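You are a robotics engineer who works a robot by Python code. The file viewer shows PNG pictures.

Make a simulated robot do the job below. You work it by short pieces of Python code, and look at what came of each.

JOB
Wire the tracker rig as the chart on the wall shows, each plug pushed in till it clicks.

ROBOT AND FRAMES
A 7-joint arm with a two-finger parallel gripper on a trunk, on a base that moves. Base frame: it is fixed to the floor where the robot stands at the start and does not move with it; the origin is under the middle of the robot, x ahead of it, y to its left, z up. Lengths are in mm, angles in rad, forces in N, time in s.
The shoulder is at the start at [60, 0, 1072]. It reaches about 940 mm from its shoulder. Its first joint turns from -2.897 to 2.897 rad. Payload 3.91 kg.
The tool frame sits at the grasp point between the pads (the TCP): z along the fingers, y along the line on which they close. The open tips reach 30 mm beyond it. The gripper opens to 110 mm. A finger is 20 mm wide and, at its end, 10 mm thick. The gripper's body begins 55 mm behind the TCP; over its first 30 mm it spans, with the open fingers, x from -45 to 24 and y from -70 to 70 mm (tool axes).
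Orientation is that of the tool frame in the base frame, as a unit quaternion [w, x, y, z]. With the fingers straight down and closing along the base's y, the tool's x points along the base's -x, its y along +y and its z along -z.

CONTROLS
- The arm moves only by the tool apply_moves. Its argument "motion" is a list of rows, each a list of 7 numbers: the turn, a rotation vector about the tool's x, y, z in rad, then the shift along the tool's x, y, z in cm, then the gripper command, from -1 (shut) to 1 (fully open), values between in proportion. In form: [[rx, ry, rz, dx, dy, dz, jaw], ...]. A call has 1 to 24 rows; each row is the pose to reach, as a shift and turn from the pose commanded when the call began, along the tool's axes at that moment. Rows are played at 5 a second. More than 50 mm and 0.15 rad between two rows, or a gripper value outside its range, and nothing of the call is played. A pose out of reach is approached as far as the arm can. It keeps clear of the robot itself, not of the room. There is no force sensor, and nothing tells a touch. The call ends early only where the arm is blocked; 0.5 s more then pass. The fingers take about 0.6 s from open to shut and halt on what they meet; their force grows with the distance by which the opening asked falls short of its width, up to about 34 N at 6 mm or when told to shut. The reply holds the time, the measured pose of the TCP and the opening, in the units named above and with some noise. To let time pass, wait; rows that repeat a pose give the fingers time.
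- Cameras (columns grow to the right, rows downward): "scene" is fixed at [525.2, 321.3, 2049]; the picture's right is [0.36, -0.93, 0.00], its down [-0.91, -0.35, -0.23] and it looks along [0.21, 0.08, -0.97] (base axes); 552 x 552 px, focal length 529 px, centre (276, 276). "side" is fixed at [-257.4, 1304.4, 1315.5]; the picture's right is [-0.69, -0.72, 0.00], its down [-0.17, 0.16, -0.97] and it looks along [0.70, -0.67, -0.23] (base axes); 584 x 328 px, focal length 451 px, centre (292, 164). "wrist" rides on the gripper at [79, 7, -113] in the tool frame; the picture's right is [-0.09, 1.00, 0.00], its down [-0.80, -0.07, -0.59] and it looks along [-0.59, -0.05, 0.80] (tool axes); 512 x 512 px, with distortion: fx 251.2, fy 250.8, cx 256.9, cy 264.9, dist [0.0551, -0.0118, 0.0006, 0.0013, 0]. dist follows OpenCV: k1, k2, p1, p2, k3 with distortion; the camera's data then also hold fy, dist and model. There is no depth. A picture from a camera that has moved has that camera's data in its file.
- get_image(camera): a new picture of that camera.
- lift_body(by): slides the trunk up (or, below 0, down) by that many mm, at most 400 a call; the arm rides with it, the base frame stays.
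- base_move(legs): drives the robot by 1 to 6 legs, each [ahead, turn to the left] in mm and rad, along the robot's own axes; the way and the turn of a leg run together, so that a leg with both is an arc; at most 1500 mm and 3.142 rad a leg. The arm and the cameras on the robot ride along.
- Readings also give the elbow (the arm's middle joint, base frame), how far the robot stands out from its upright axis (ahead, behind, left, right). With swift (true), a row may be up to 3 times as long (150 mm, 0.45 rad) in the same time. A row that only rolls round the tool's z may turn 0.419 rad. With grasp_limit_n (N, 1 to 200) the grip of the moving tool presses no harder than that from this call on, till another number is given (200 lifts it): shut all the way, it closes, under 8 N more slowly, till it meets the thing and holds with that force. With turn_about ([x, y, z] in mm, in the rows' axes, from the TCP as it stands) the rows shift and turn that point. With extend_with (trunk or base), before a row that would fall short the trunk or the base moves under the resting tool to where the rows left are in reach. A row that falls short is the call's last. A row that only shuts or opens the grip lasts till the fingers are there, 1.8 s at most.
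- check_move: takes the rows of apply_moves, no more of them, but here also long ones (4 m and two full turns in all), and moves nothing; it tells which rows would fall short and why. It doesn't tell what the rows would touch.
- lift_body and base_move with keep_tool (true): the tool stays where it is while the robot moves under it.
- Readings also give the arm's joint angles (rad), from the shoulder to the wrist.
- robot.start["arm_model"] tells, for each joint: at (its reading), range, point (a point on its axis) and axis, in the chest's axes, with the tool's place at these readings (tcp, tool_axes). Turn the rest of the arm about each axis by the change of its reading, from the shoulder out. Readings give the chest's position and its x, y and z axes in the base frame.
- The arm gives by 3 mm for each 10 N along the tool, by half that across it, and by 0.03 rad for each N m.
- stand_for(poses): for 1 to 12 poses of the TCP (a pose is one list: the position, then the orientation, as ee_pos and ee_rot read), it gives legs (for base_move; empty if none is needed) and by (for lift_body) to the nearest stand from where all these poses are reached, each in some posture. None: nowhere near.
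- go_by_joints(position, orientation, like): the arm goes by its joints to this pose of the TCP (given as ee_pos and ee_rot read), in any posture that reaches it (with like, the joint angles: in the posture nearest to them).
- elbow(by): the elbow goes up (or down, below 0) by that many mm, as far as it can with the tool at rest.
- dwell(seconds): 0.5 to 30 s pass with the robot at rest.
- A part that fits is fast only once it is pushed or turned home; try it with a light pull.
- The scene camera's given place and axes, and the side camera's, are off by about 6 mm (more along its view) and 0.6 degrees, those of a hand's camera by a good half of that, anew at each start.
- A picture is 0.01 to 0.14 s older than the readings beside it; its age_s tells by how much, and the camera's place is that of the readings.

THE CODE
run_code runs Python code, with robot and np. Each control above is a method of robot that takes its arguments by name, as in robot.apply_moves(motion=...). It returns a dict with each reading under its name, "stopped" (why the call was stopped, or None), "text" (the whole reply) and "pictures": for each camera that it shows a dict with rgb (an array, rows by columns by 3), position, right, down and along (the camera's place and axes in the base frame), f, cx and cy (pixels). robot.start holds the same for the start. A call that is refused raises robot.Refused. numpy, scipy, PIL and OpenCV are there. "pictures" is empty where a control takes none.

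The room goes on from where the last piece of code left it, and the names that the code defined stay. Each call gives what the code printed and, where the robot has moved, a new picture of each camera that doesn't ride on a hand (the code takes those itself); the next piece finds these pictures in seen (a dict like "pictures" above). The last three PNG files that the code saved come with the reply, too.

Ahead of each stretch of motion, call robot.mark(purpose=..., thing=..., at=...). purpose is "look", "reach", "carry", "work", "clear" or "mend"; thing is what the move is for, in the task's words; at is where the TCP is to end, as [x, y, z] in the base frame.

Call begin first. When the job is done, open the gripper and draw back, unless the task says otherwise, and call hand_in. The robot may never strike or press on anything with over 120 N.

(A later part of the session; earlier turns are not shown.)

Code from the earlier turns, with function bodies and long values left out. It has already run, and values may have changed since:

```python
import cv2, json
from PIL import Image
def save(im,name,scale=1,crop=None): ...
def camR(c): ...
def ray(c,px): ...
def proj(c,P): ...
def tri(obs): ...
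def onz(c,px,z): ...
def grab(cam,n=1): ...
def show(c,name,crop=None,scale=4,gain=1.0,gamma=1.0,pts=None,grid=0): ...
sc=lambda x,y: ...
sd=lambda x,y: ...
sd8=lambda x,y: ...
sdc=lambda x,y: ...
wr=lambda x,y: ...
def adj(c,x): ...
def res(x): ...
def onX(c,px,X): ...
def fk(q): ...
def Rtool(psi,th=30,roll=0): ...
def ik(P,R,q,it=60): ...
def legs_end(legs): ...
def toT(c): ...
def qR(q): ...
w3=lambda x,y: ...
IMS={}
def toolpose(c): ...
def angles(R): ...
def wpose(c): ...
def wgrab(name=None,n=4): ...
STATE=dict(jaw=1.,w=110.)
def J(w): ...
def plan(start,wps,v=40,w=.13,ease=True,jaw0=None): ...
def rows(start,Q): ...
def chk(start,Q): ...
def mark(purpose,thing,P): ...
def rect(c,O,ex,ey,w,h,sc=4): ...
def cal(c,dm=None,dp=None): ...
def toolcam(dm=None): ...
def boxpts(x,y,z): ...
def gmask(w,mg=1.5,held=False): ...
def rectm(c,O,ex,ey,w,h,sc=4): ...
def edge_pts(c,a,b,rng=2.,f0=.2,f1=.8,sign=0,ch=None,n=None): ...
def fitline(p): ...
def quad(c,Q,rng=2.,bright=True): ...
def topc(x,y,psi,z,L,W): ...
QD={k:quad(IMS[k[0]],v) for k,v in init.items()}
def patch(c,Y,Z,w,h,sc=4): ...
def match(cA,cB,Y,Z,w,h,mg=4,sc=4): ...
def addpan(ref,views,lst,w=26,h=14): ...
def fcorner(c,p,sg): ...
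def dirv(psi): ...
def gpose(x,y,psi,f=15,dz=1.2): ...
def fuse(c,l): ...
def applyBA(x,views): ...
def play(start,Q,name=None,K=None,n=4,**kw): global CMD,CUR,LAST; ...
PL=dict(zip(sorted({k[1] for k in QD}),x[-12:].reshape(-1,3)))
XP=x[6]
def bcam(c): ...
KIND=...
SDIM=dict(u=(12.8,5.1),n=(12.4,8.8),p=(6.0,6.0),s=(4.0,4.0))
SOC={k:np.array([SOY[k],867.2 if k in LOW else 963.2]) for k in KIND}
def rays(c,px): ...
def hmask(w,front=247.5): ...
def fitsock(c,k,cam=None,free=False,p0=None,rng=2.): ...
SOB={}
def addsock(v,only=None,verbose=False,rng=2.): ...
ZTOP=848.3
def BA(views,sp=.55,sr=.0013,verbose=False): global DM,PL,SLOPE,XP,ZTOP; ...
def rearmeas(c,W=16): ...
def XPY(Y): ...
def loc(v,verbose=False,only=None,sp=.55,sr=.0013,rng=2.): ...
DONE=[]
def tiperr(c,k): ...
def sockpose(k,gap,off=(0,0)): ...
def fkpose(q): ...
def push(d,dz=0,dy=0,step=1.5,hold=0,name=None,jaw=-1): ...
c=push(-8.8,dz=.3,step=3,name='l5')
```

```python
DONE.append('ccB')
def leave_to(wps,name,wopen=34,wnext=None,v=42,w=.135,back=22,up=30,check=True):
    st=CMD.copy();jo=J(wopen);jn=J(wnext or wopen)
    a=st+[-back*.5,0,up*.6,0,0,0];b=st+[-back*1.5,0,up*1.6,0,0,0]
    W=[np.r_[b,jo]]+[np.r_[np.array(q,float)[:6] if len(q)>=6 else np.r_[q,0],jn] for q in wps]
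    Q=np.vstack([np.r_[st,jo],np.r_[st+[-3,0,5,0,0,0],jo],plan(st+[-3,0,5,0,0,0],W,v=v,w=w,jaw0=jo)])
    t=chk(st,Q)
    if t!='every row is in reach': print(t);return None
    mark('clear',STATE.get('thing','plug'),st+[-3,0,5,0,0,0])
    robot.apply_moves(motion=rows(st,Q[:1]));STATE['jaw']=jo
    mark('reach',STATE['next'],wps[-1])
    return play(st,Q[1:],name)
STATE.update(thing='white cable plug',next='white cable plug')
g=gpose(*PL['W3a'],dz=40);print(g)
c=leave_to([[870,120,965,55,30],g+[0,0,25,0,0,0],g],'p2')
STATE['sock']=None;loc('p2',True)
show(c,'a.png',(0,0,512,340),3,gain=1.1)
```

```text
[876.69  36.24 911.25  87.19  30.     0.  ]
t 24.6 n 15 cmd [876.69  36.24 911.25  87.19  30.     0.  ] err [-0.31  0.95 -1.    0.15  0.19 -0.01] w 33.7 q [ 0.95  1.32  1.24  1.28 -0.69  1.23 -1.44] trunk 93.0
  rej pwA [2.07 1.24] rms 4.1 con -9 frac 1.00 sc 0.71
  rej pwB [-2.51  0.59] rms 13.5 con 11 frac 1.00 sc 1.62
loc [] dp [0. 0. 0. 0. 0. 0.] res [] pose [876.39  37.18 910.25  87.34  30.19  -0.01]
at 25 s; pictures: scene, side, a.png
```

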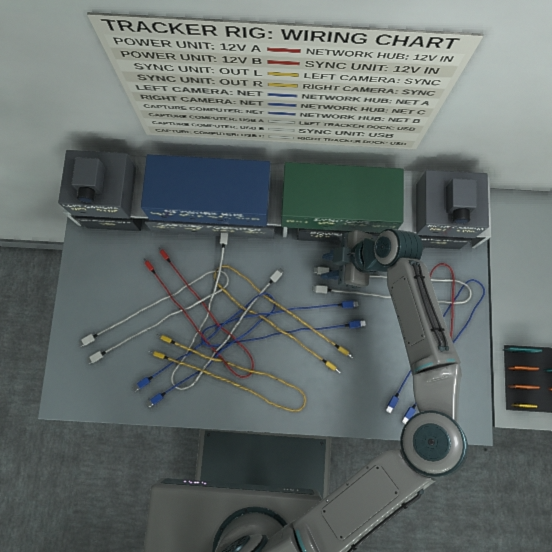

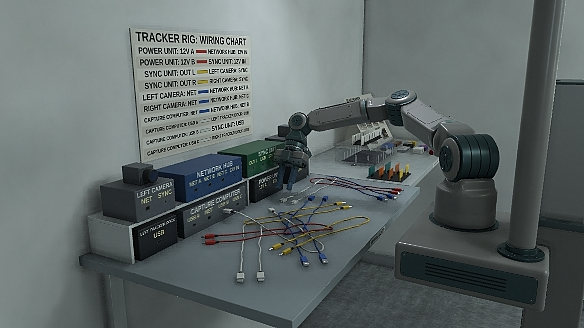

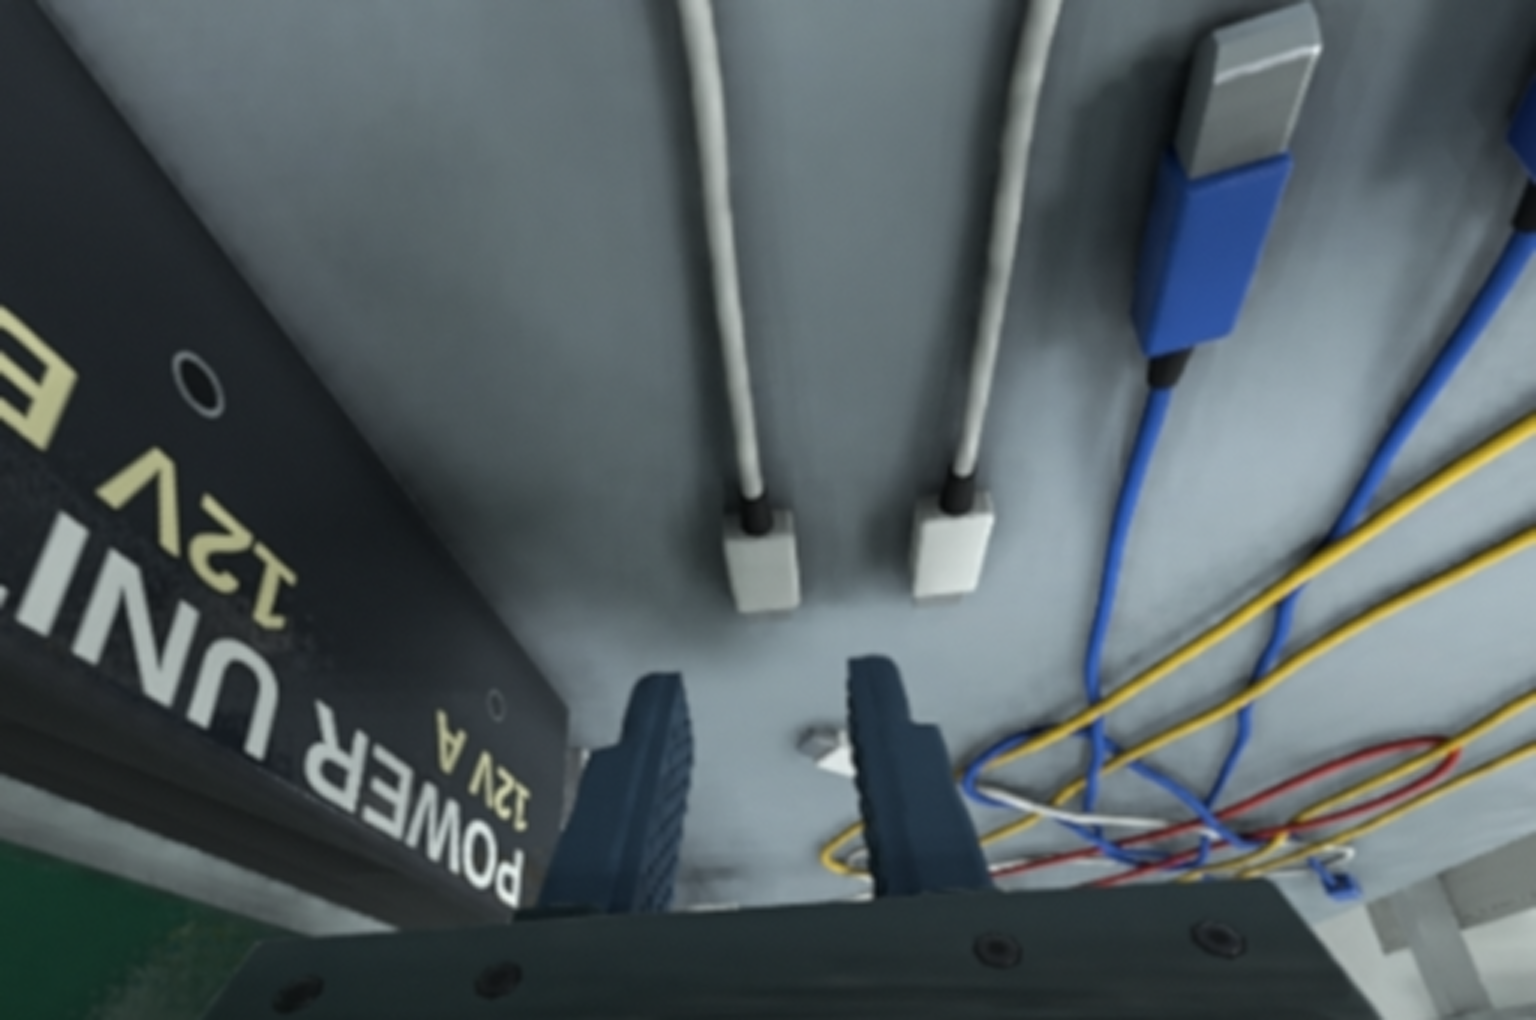

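```python
c=IMS['p2'];cc=cal(c);print(LAST['elbow'])
for k in('pwA','pwB'): print(fitsock(c,k,rng=6),fitsock(c,k,rng=6,free=True,p0=fitsock(c,k,rng=6)['yz'])['yz'],SOC[k])
QD['p2','W3a']=quad(c,[(241.5,179),(264.5,177),(266.3,202),(245.5,203.7)],1.3)
QD['p2','W3b']=quad(c,[(306,172),(330.5,170),(324.5,197),(304,199)],1.3)
show(c,'a.png',(225,150,345,215),12,pts=[np.vstack([QD[k],QD[k][:1]]) for k in QD if k[0]=='p2']+[proj(cc,topc(*PL[k],ZTOP,26,16)).mean(0) for k in('W3a','W3b')])
im,m=rectm(cc,[XP,110,920],[0,-1,0],[0,0,-1],170,90,8);im2,m=rectm(bcam(IMS['m1']),[XP,110,920],[0,-1,0],[0,0,-1],170,90,8)
show(np.vstack([im,im2]),'b.png',scale=1,gain=1.6)
```

```text
[538.6, 53.5, 1153.6]
{'yz': array([ 69.25, 866.59]), 'px': array([164.88, 234.68]), 'rms': 1.611364057418129, 'con': 44.317941916442315, 'frac': 1.0, 'sc': np.float64(0.7056973976350611)} [ 69.38 866.52   5.99   6.  ] [ 64.19 867.74]
{'yz': array([-21.87, 866.26]), 'px': array([ 65.81, 127.73]), 'rms': 3.240474749056152, 'con': 79.86788518931412, 'frac': 1.0, 'sc': np.float64(1.6227878276930663)} [-21.82 866.25   6.21   6.  ] [-25.8  867.77]
at 25 s; pictures: a.png, b.png
```

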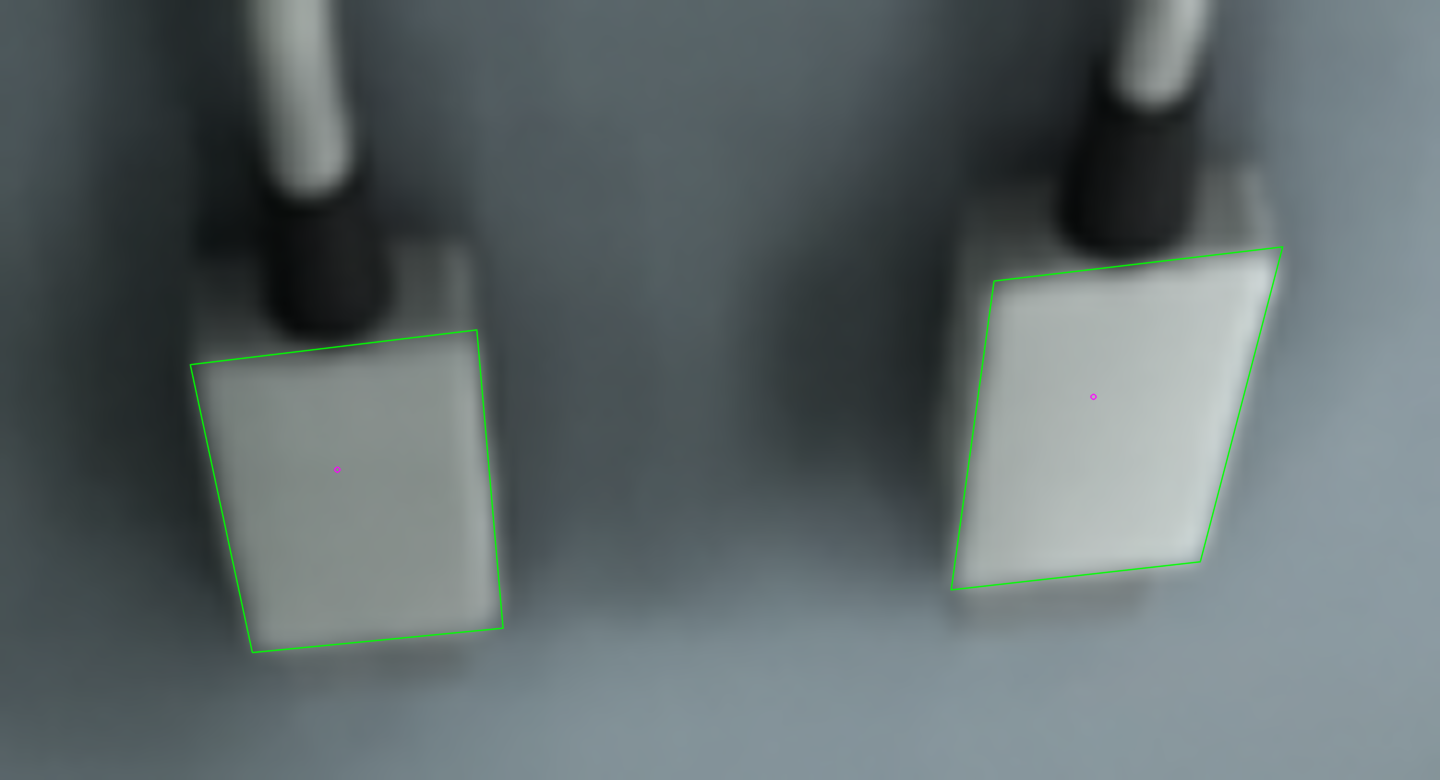

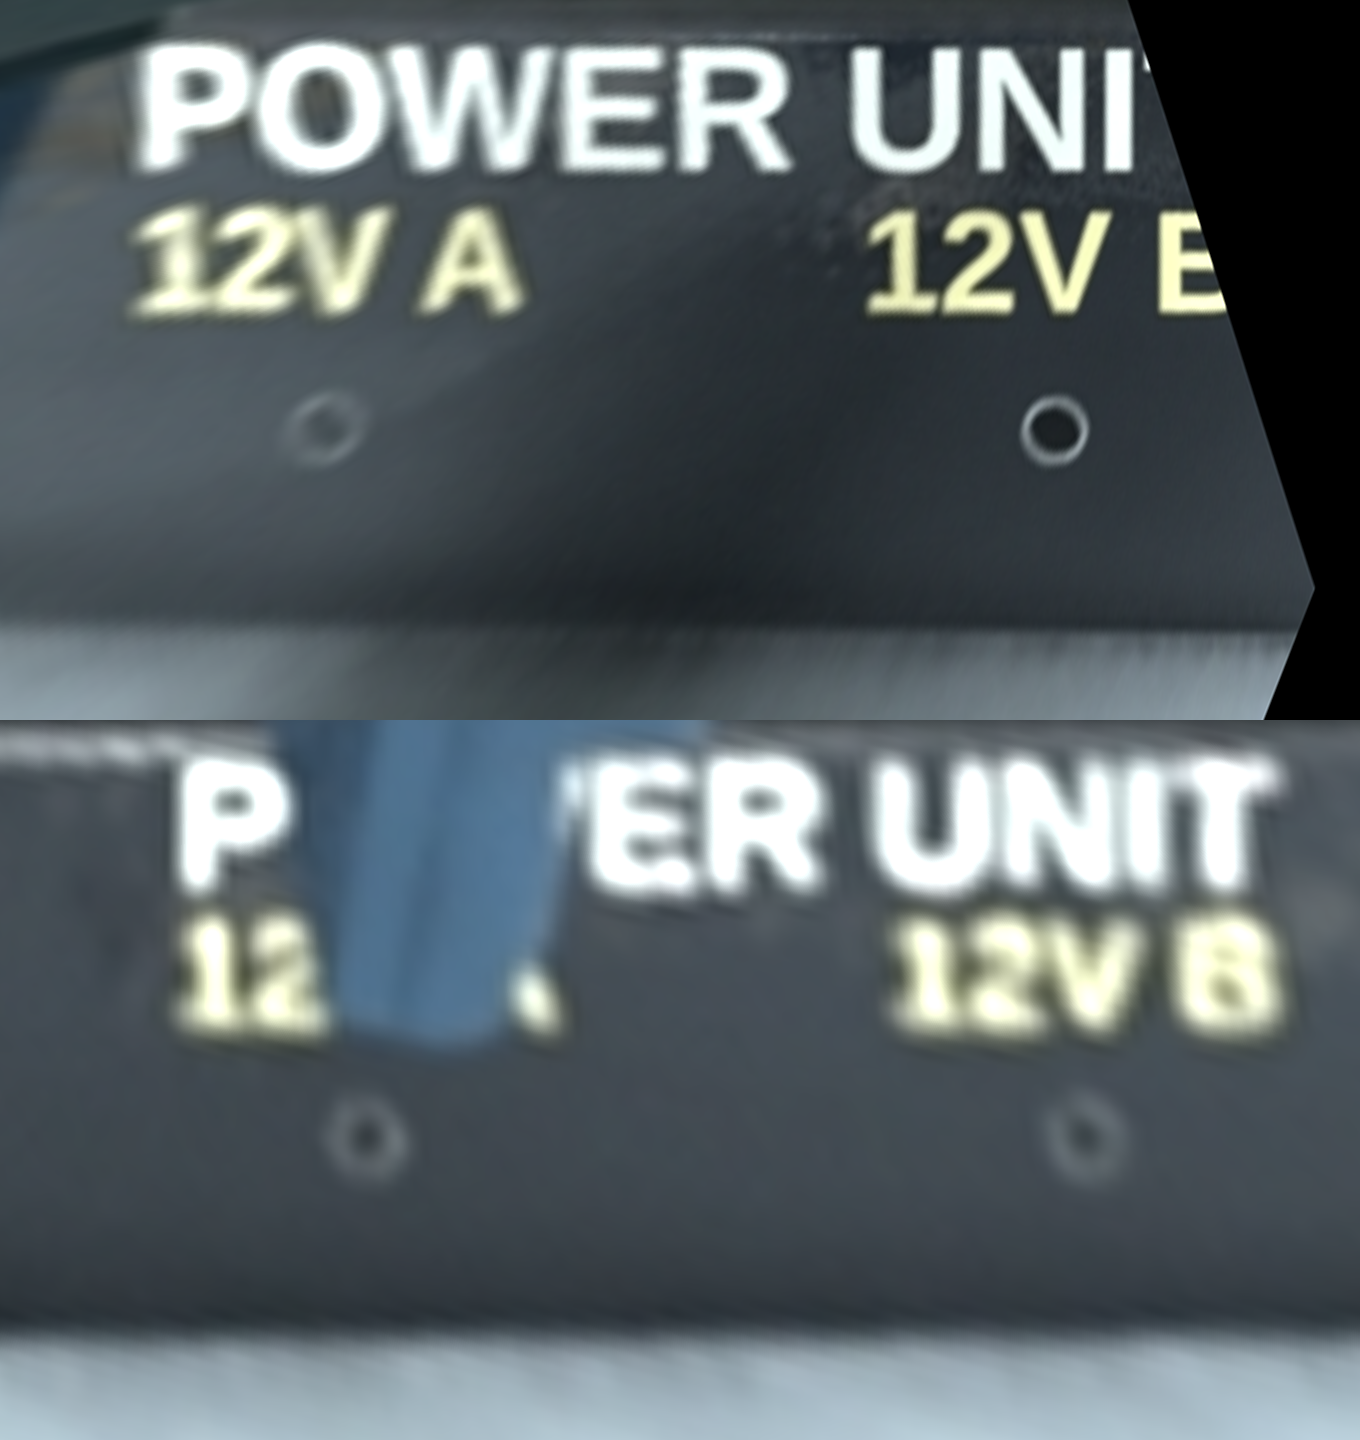

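```python
c=IMS['p2'];c.pop('bp',None)
for k in('pwA','pwB'): o=fitsock(c,k,rng=6);o=fitsock(c,k,p0=o['yz'],rng=.5);SOB['p2',k]=(o['px'],.2)
VIEWS=['W1','m1','p1','g1','h1','i1','j1','k1','l3','l5','p2']
x=BA(VIEWS,verbose=True);print(PL)
```

```text
cost 31.1 402 dm [ 3.35  0.87 -2.75 -0.18  1.54  0.61] +- [0.35 0.29 0.51 1.41 1.54 0.98]
XP,slope,ztop,L,W,fo,fx,zl,zu [947.44  -0.38 848.78  25.82  15.93   0.82  -0.3  868.36 964.17] +- [0.46 1.7  0.4  0.29 0.19 0.18 0.14 0.39 0.39]
W1 [ 0.4   0.13 -0.46  0.15 -0.15 -0.  ] [ 699.37   80.72 1168.93   -0.9     0.03    0.01]
m1 [-0.28 -0.08 -0.16  0.51  0.27  0.32] [ 789.97  159.22 1034.48  -12.13   27.88   -0.03]
p1 [-1.    0.25  0.03  0.3  -0.03 -0.48] [871.22 206.73 914.36 -33.95  30.16   0.35]
g1 [ 0.16  0.37  0.51 -0.22 -0.32 -0.1 ] [866.98 205.8  874.62 -34.66  30.29   0.02]
h1 [-0.28  0.03 -0.52 -1.14  0.48  0.44] [870.42 204.48 873.18 -35.28  29.87  -0.36]
i1 [-0.26 -0.1   0.02  0.12  0.03 -0.52] [904.97 283.51 895.12   0.13  30.05   0.04]
j1 [ 0.1   0.02 -0.13 -0.53  0.01  0.19] [913.05 285.94 897.1    0.09  29.93   0.  ]
k1 [-0.39 -0.27  0.25  0.62  0.01  0.39] [913.86 285.7  897.12  -0.32  29.9    0.06]
l3 [ 0.52  0.33  0.35 -0.42 -0.1  -0.04] [922.45 285.08 897.18  -0.16  29.25  -0.01]
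l5 [ 0.74 -0.18  0.26 -0.01 -0.1  -0.03] [922.06 285.01 896.83  -0.15  30.     0.17]
p2 [ 0.15 -0.59 -0.17 -0.28  0.26 -0.24] [876.53  36.59 910.08  87.32  30.17   0.  ]
{('W2a', 'W1'): [-0.08, 0.31], ('W2a', 'g1'): [0.06, -0.49], (36.1, -1, 10): [-0.35, -0.16], (110.1, -1, -10): [0.37, 0.06], (110.1, 1, -10): [-0.39, -0.11]}
{'ccA': [419.9, 868.4], 'ccB': [285.1, 868.3], 'ccC': [215.3, 868.3], 'ccNET': [355.1, 868.4], 'hub12': [225.2, 964.2], 'hubA': [405.2, 964.2], 'hubB': [345.3, 964.2], 'hubC': [285.3, 964.2], 'pwA': [65.3, 868.4], 'pwB': [-24.3, 868.4], 'rcNET': [-174.1, 964.2], 'rcSYNC': [-234.2, 964.2], 'rdUSB': [-203.7, 868.4], 'syL': [120.2, 964.2], 'syR': [-59.5, 964.2]}
{'W2a': array([880.8 , 197.15, -34.92]), 'W2b': array([857.42, 159.94, -38.83]), 'W3a': array([876.57,  51.87,  87.77]), 'W3b': array([832.85,  53.59,  87.3 ])}
at 25 s; pictures: none, as the robot has not moved
```

```python
ZT=ZTOP-8
h=IMS['h1'];Cw=np.r_[PL['W2a'][:2],ZTOP-4];Ct=h['bR'].T@(Cw-h['bp']);ax=h['bR'].T@dirv(h['bpose'][3])
m=rearmeas(IMS['i1']);o_,d_=ray(toolcam(),(m[0]+m[1])/2);rear=Ct-12*ax;Ct[1]=(o_+d_*((rear-o_)@d_))[1]
H=dict(C=Ct.copy(),ax=ax.copy(),tip=19.5);H1=dict(H);print(H)
for v in('j1','k1','l3','l5'): tiperr(IMS[v],'ccB')
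PD=dict(u=dict(L=26,W=16,H=8,tip=6.5))
def hedges(Hh,kd):
    d=PD[kd];a=Hh['ax'];y=np.array([0,1.,0]);up=np.cross(a,y);C=Hh['C'];L,W,T=d['L']/2,d['W']/2,d['H']/2
    return dict(fr=[C+L*a+T*up-W*.5*y,C+L*a+T*up+W*.5*y],b1=[C-L*a-T*up-W*.8*y,C-L*a-T*up-W*.55*y],b2=[C-L*a-T*up+W*.55*y,C-L*a-T*up+W*.8*y],
      l=[C-L*a-T*.6*up-W*y,C-L*a+T*.6*up-W*y],r=[C-L*a-T*.6*up+W*y,C-L*a+T*.6*up+W*y])
def hres(c,Hh,kd,rng=2.5):
    tc=toolcam();out={}
    for k,E in hedges(Hh,kd).items():
        a,b=proj(tc,E);t=(b-a)/np.linalg.norm(b-a);nn=np.array([-t[1],t[0]]);sg=dict(fr=-1,b1=1,b2=1,l=-1,r=1)[k]
        e=edge_pts(c,a,b,rng,0,1,sign=sg,ch=CH[kd]);out[k]=float(np.median((e[:,:2]-a)@nn)) if len(e) else np.nan
    return out
CH=dict(u=[.34,.33,.33])
for v in('h1','i1','l5'): print(v,{k:round(e,2) for k,e in hres(IMS[v],H,'u').items()})
def grasp(st,g,name,wopen):
    mark('reach',STATE['next'],g)
    Q=plan(st,[g],v=16);Q[:,6]=J(wopen)
    c=play(st,np.vstack([Q,np.r_[g,J(wopen-6)],np.r_[g,-1],np.r_[g,-1]]),name);STATE['thing']=STATE['next'];return c
g=gpose(*PL['W3a'],f=14.5,dz=1.0);print(g)
c=grasp(IMS['p2']['bpose'],g,'h2',34)
print(fkpose(c['q'])-fkpose(IMS['p2']['q'])+IMS['p2']['bpose'],c['pose'],LAST['elbow'])
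show(c,'b.png',(215,200,300,290),13,grid=5,gain=1.4)
```

```text
{'C': array([ 3.13,  0.02, 30.96]), 'ax': array([-0.87, -0.  ,  0.5 ]), 'tip': 19.5}
tip-socket [-2.11  0.95  0.43] yaw,pitch [0.09 0.06] roll 0.00
tip-socket [-1.32  0.51  0.42] yaw,pitch [-0.32  0.04] roll 0.06
tip-socket [ 6.95 -0.05  0.13] yaw,pitch [-0.16 -0.62] roll -0.01
tip-socket [ 6.94 -0.02  0.2 ] yaw,pitch [-0.15  0.14] roll 0.17
h1 {'fr': 0.1, 'b1': 1.7, 'b2': 1.8, 'l': 0.05, 'r': 0.05}
i1 {'fr': 0.2, 'b1': 1.7, 'b2': 2.0, 'l': -0.15, 'r': -0.1}
l5 {'fr': 0.3, 'b1': 1.3, 'b2': 1.7, 'l': -0.05, 'r': -0.2}
[876.    37.38 872.78  87.77  30.     0.  ]
t 26.7 n 7 cmd [876.    37.38 872.78  87.77  30.     0.  ] err [ 0.9  -0.04 -0.41  0.02 -0.31  0.  ] w 14.8 q [ 0.94  1.37  1.22  1.28 -0.73  1.19 -1.46] trunk 93.0
[877.    37.73 872.48  87.82  29.73  -0.02] [876.9   37.34 872.37  87.79  29.69   0.  ] [544.7, 52.9, 1133.9]
at 27 s; pictures: scene, side, b.png
```

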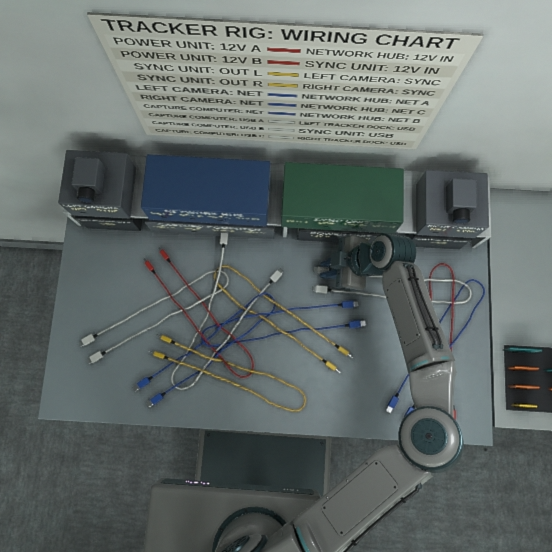

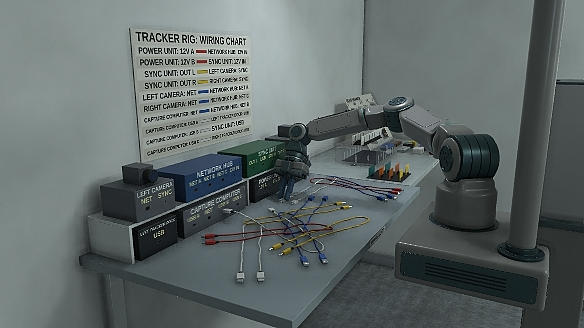

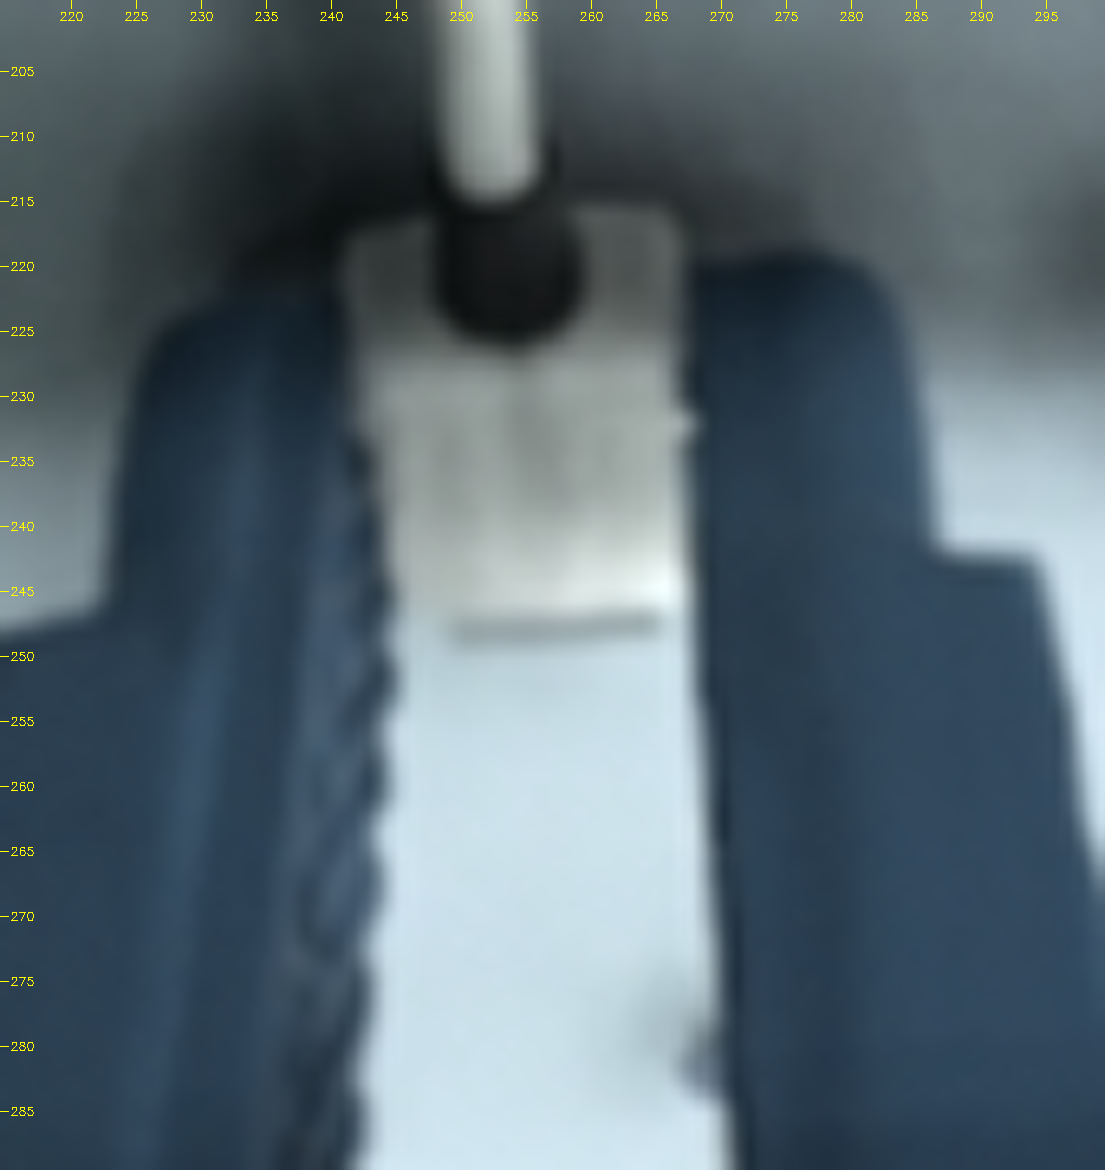

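```python
REF=dict(u=dict(fr=.2,b1=1.7,b2=1.85,l=0,r=0))
def sethold(hv,pv,plug,kd,ztop=None):
    global H
    c=IMS[hv];p=IMS[pv];a=fkpose(c['q'])-fkpose(p['q']);a[3]=(a[3]+180)%360-180;a+=p['bpose'];b=c['pose'].copy()
    a[3]=b[3]+(a[3]-b[3]+180)%360-180
    ps=(a+b)/2;c['bpose']=ps;c['bp']=ps[:3];c['bR']=Rtool(*ps[3:])
    d=PD[kd];Cw=np.r_[plug[:2],ZT+d['H']/2];C=c['bR'].T@(Cw-c['bp']);C[1]=0;ax=c['bR'].T@dirv(ps[3]);ax[1]=0;ax/=np.linalg.norm(ax)
    H=dict(C=C,ax=ax,tip=d['L']/2+d['tip'],kd=kd);print('pose',ps,'fwd %.2f down %.2f'%(C@ax,ps[2]-Cw[2]))
    if kd in REF: print('res-ref',{k:round(e-REF[kd][k],2) for k,e in hres(c,H,kd).items()})
sethold('h2','p2',PL['W3a'],'u')
def carry(st,wps,k,name,gap=9,run=22,v=36,w=.125,thing=None,off=(0,.3)):
    tg=sockpose(k,gap,off);a=tg-[run,0,0,0,0,0];STATE['sock']=k
    Q=plan(st,list(wps)+[a-[12,0,0,0,0,0],a],v=v,w=w);Q=np.vstack([Q,np.r_[tg-[run*.5,0,0,0,0,0],-1],np.r_[tg-[run*.15,0,0,0,0,0],-1],np.r_[tg,-1]])
    t=chk(st,Q)
    if t!='every row is in reach': print(t);return None
    STATE['thing']=thing or STATE['thing'];mark('carry',STATE['thing'],tg)
    c=play(st,Q,name);print('elbow',LAST['elbow']);return c
c=carry(IMS['h2']['bpose'],[[872,37,915,87,30],[850,-40,925,45,30],[850,-170,912,5,30]],'rdUSB','i2',thing='white cable plug to RIGHT TRACKER DOCK: USB')
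loc('i2',True,rng=3);tiperr(c,'rdUSB');print({k:round(e-REF['u'][k],2) for k,e in hres(c,H,'u').items()})
show(c,'a.png',(0,0,512,340),3,gain=1.1)
show(c,'b.png',(215,200,300,290),13,grid=5,gain=1.4)
```

```text
pose [876.95  37.54 872.43  87.8   29.71  -0.01] fwd 14.31 down 27.65
res-ref {'fr': 0.1, 'b1': -1.1, 'b2': -1.25, 'l': -0.55, 'r': -0.35}
t 30.7 n 18 cmd [ 904.77 -203.74  896.32    0.02   29.71    0.  ] err [-3.36 -2.52 -2.24 -0.14  0.01  0.33] w 14.8 q [ 1.03  1.12  0.78  1.25 -0.63  0.58 -0.3 ] trunk 93.0
elbow [504.2, 34.5, 1211.7]
  rej rdUSB [-0.61 -0.83] rms 4.9 con 52 frac 0.63 sc 1.16
loc [] dp [0. 0. 0. 0. 0. 0.] res [] pose [ 901.42 -206.26  894.08   -0.12   29.72    0.33]
tip-socket [-12.36  -2.44  -1.94] yaw,pitch [-0.12  0.01] roll 0.33
{'fr': 0.3, 'b1': -0.6, 'b2': -1.05, 'l': -0.65, 'r': 0.05}
at 31 s; pictures: scene, side, a.png, b.png
```

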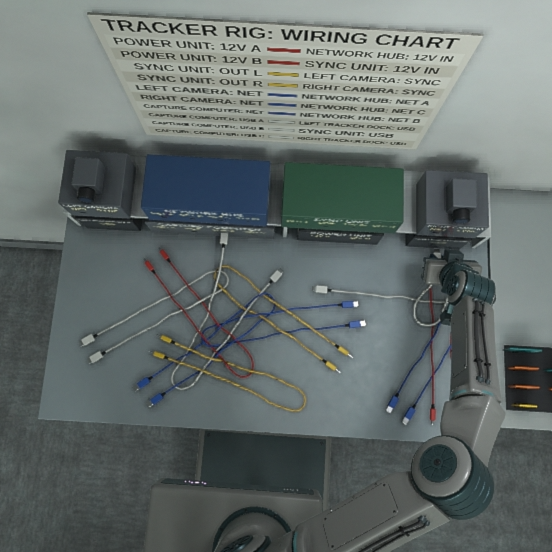

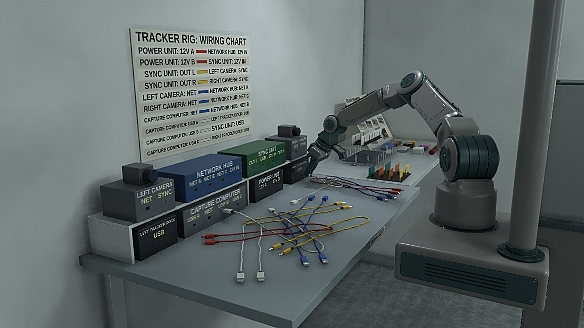

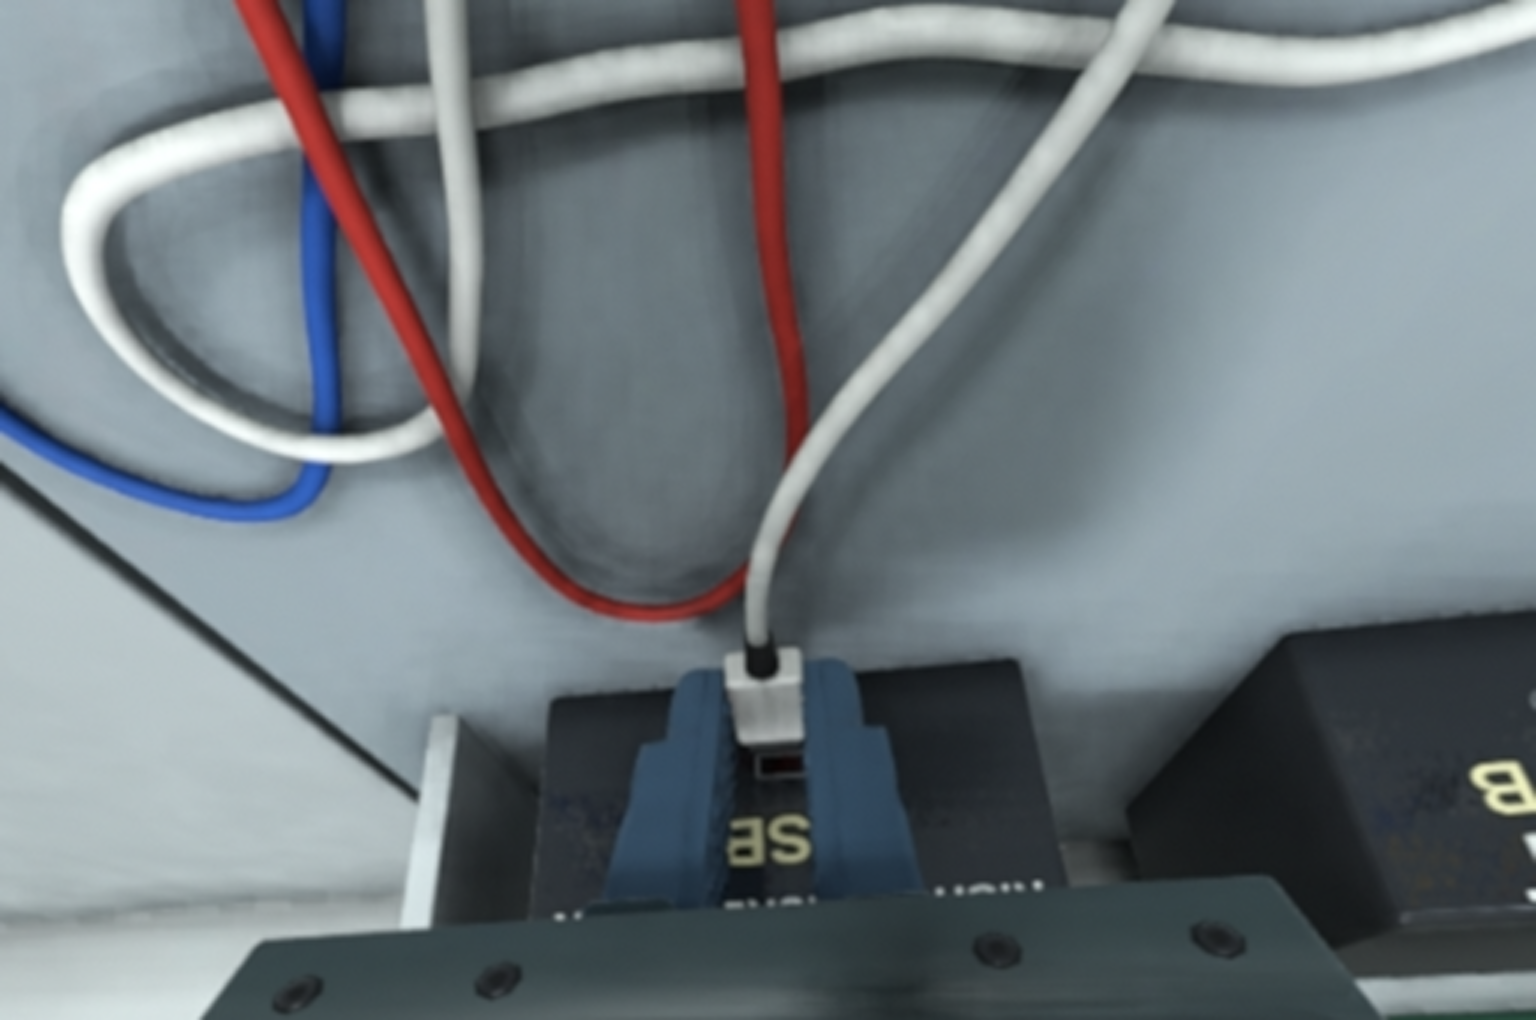

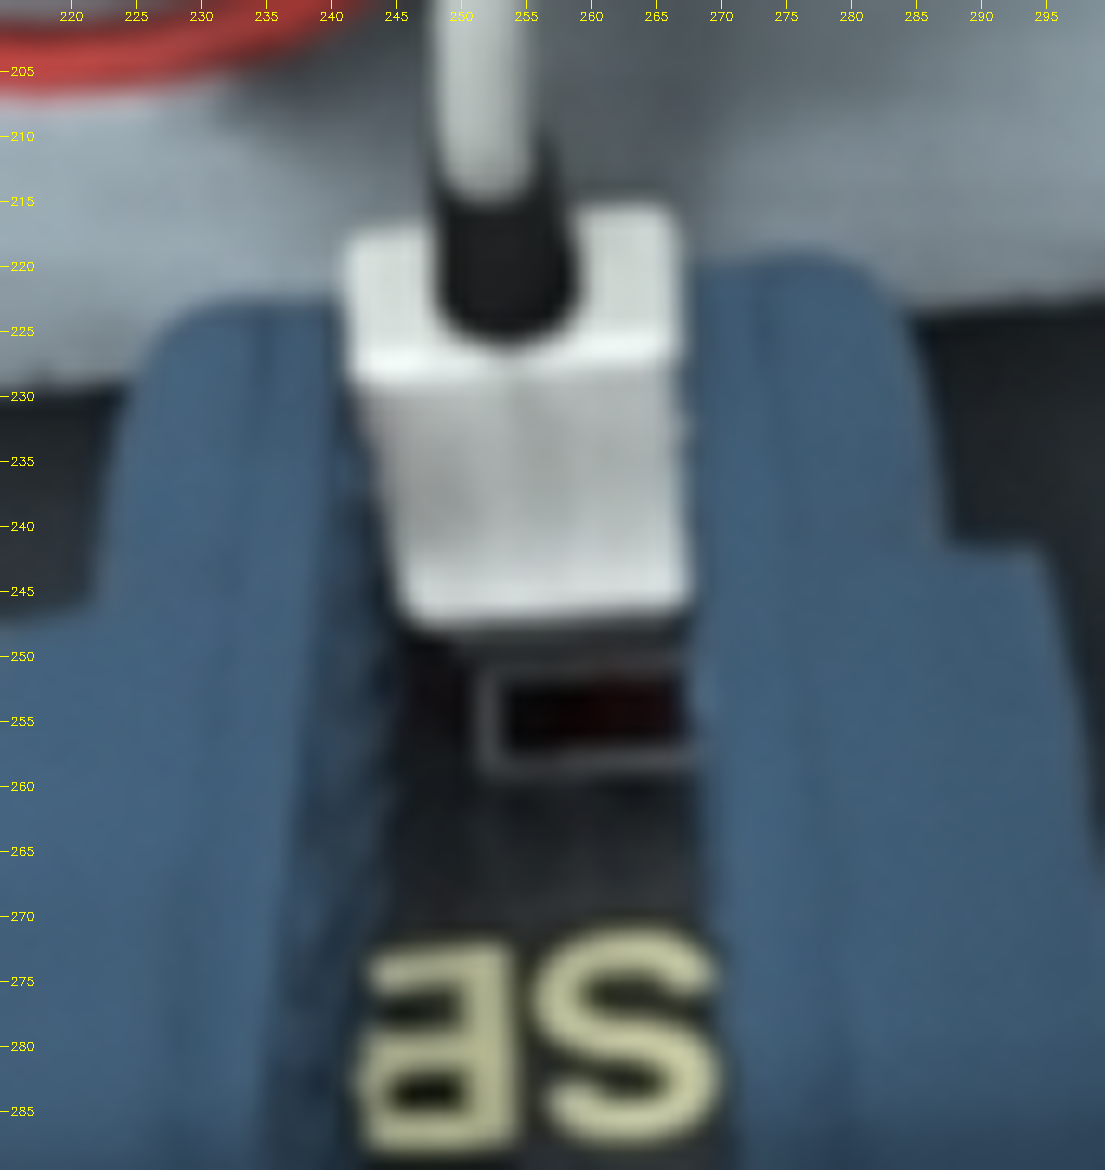

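```python
TIPD=dict(u=(12,4.5),n=(11.8,8),p=(5.5,5.5),s=(3.5,3.5))
def hmask(w,front=None):
    m=gmask(w,mg=0.9);tc=toolcam();kd=H.get('kd','u');d=PD[kd];a=H['ax'];y=np.array([0,1.,0]);up=np.cross(a,y)
    for xs,ww,hh in(((-60,d['L']/2+.7),d['W']/2+.8,d['H']/2+.7),((0,H['tip']+.7),TIPD[kd][0]/2+.8,TIPD[kd][1]/2+.5)):
        B=np.array([H['C']+i*a+j*ww*y+k*hh*up for i in xs for j in(-1,1) for k in(-1,1)])
        cv2.fillConvexPoly(m,np.round(cv2.convexHull(proj(tc,B).astype(np.float32))).astype(np.int32),0)
    return m
def addsock(v,only=None,verbose=False,rng=2.):
    for k in (only or KIND):
        o=fitsock(IMS[v],k,rng=rng)
        if o and o['con']>22 and o['rms']<max(3.5,.1*o['con']) and o['frac']>.42 and o['sc']>.35:
            SOB[v,k]=(o['px'],.12/o['frac']*(1 if o['sc']>.7 else 1.5))
            if verbose: print('  ',k,o['yz']-SOC[k],'rms %.1f con %.0f frac %.2f sc %.2f'%(o['rms'],o['con'],o['frac'],o['sc']))
        elif o and verbose: print('  rej',k,o['yz']-SOC[k],'rms %.1f con %.0f frac %.2f sc %.2f'%(o['rms'],o['con'],o['frac'],o['sc']))
def sockline(k):
    Y,Z=SOC[k];w,h=SDIM[KIND[k]]
    if KIND[k] in 'un': return np.array([[XPY(Y),Y+a*w/2,Z+b*h/2] for a,b in((-1,-1),(-1,1),(1,1),(1,-1),(-1,-1))])
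    t=np.linspace(0,6.284,17);return np.c_[np.full(17,XPY(Y)),Y+w/2*np.cos(t),Z+w/2*np.sin(t)]
def tipline():
    kd=H['kd'];w,h=TIPD[kd];a=H['ax'];y=np.array([0,1.,0]);up=np.cross(a,y);T=H['C']+H['tip']*a
    if kd in 'un': return np.array([T+i*w/2*y+j*h/2*up for i,j in((-1,-1),(-1,1),(1,1),(1,-1),(-1,-1))])
    t=np.linspace(0,6.284,17)[:,None];return T+w/2*np.cos(t)*y+w/2*np.sin(t)*up
def closeup(c,k,name='b.png',gain=1.6,gamma=.8):
    a=show(c,None,(228,205,284,295),12,grid=5,gain=gain,gamma=gamma)
    b=show(c,None,(228,205,284,295),12,gain=gain,gamma=gamma,pts=([proj(bcam(c),sockline(k))] if k else [])+[proj(toolcam(),tipline())]+[proj(toolcam(),E) for E in hedges(H,H['kd']).values()])
    Image.fromarray(np.hstack([a,b])).save(name)
REF['u']=dict(fr=.2,b1=1.2,b2=1.2,l=-.4,r=0)
c=IMS['i2'];c.pop('mask');loc('i2',True);tiperr(c,'rdUSB')
x=BA(VIEWS+['i2']);VIEWS.append('i2');print(SOC['rdUSB'],c['bpose']);tiperr(c,'rdUSB');closeup(c,'rdUSB','a.png')
def approach(v,k,name,gap=2,off=(0,.3)):
    st=IMS[v]['bpose'].copy();tg=sockpose(k,gap,off);Q=[np.r_[st+(tg-st)*[f,g,g,g,g,g],-1] for f,g in((.3,.7),(.7,1),(1,1))]
    mark('carry',STATE['thing'],tg);return play(st,Q,name)
c=approach('i2','rdUSB','j2',3);loc('j2',True);tiperr(c,'rdUSB');closeup(c,'rdUSB');print(fkpose(c['q'])-fkpose(IMS['i2']['q'])+IMS['i2']['bpose'])
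```

```text
rdUSB [-0.76 -0.75] rms 2.9 con 56 frac 0.55 sc 1.16
loc ['rdUSB'] dp [ 0.24  0.7   0.64  0.07 -0.14  0.11] res [0.27 0.25] pose [ 901.66 -205.56  894.72   -0.11   29.72    0.33]
tip-socket [-12.11  -1.73  -1.29] yaw,pitch [-0.11  0.01] roll 0.33
cost 31.8 410 dm [ 3.36  0.97 -2.79 -0.14  0.95  0.87] +- [0.34 0.27 0.51 1.39 1.44 0.94]
XP,slope,ztop,L,W,fo,fx,zl,zu [947.55   0.29 848.62  25.85  15.95   0.84  -0.29 868.2  964.11] +- [0.47 1.58 0.39 0.29 0.19 0.18 0.14 0.38 0.39]
[-204.33  868.19] [ 901.6  -206.12  894.51   -0.11   29.72    0.33]
tip-socket [-12.03  -1.69  -1.32] yaw,pitch [-0.11  0.01] roll 0.33
t 31.9 n 3 cmd [ 910.63 -204.32  896.14   -0.02   29.71    0.  ] err [-0.51  0.65  0.05 -0.18 -0.15 -0.11] w 14.8 q [ 1.    1.13  0.77  1.22 -0.63  0.59 -0.29] trunk 93.0
loc [] dp [0. 0. 0. 0. 0. 0.] res [] pose [ 910.12 -203.67  896.19   -0.19   29.56   -0.11]
tip-socket [-3.59  0.49  0.26] yaw,pitch [-0.19 -0.15] roll -0.11
[ 910.43 -203.48  896.48   -0.07   29.59   -0.18]
at 32 s; pictures: scene, side, a.png, b.png
```

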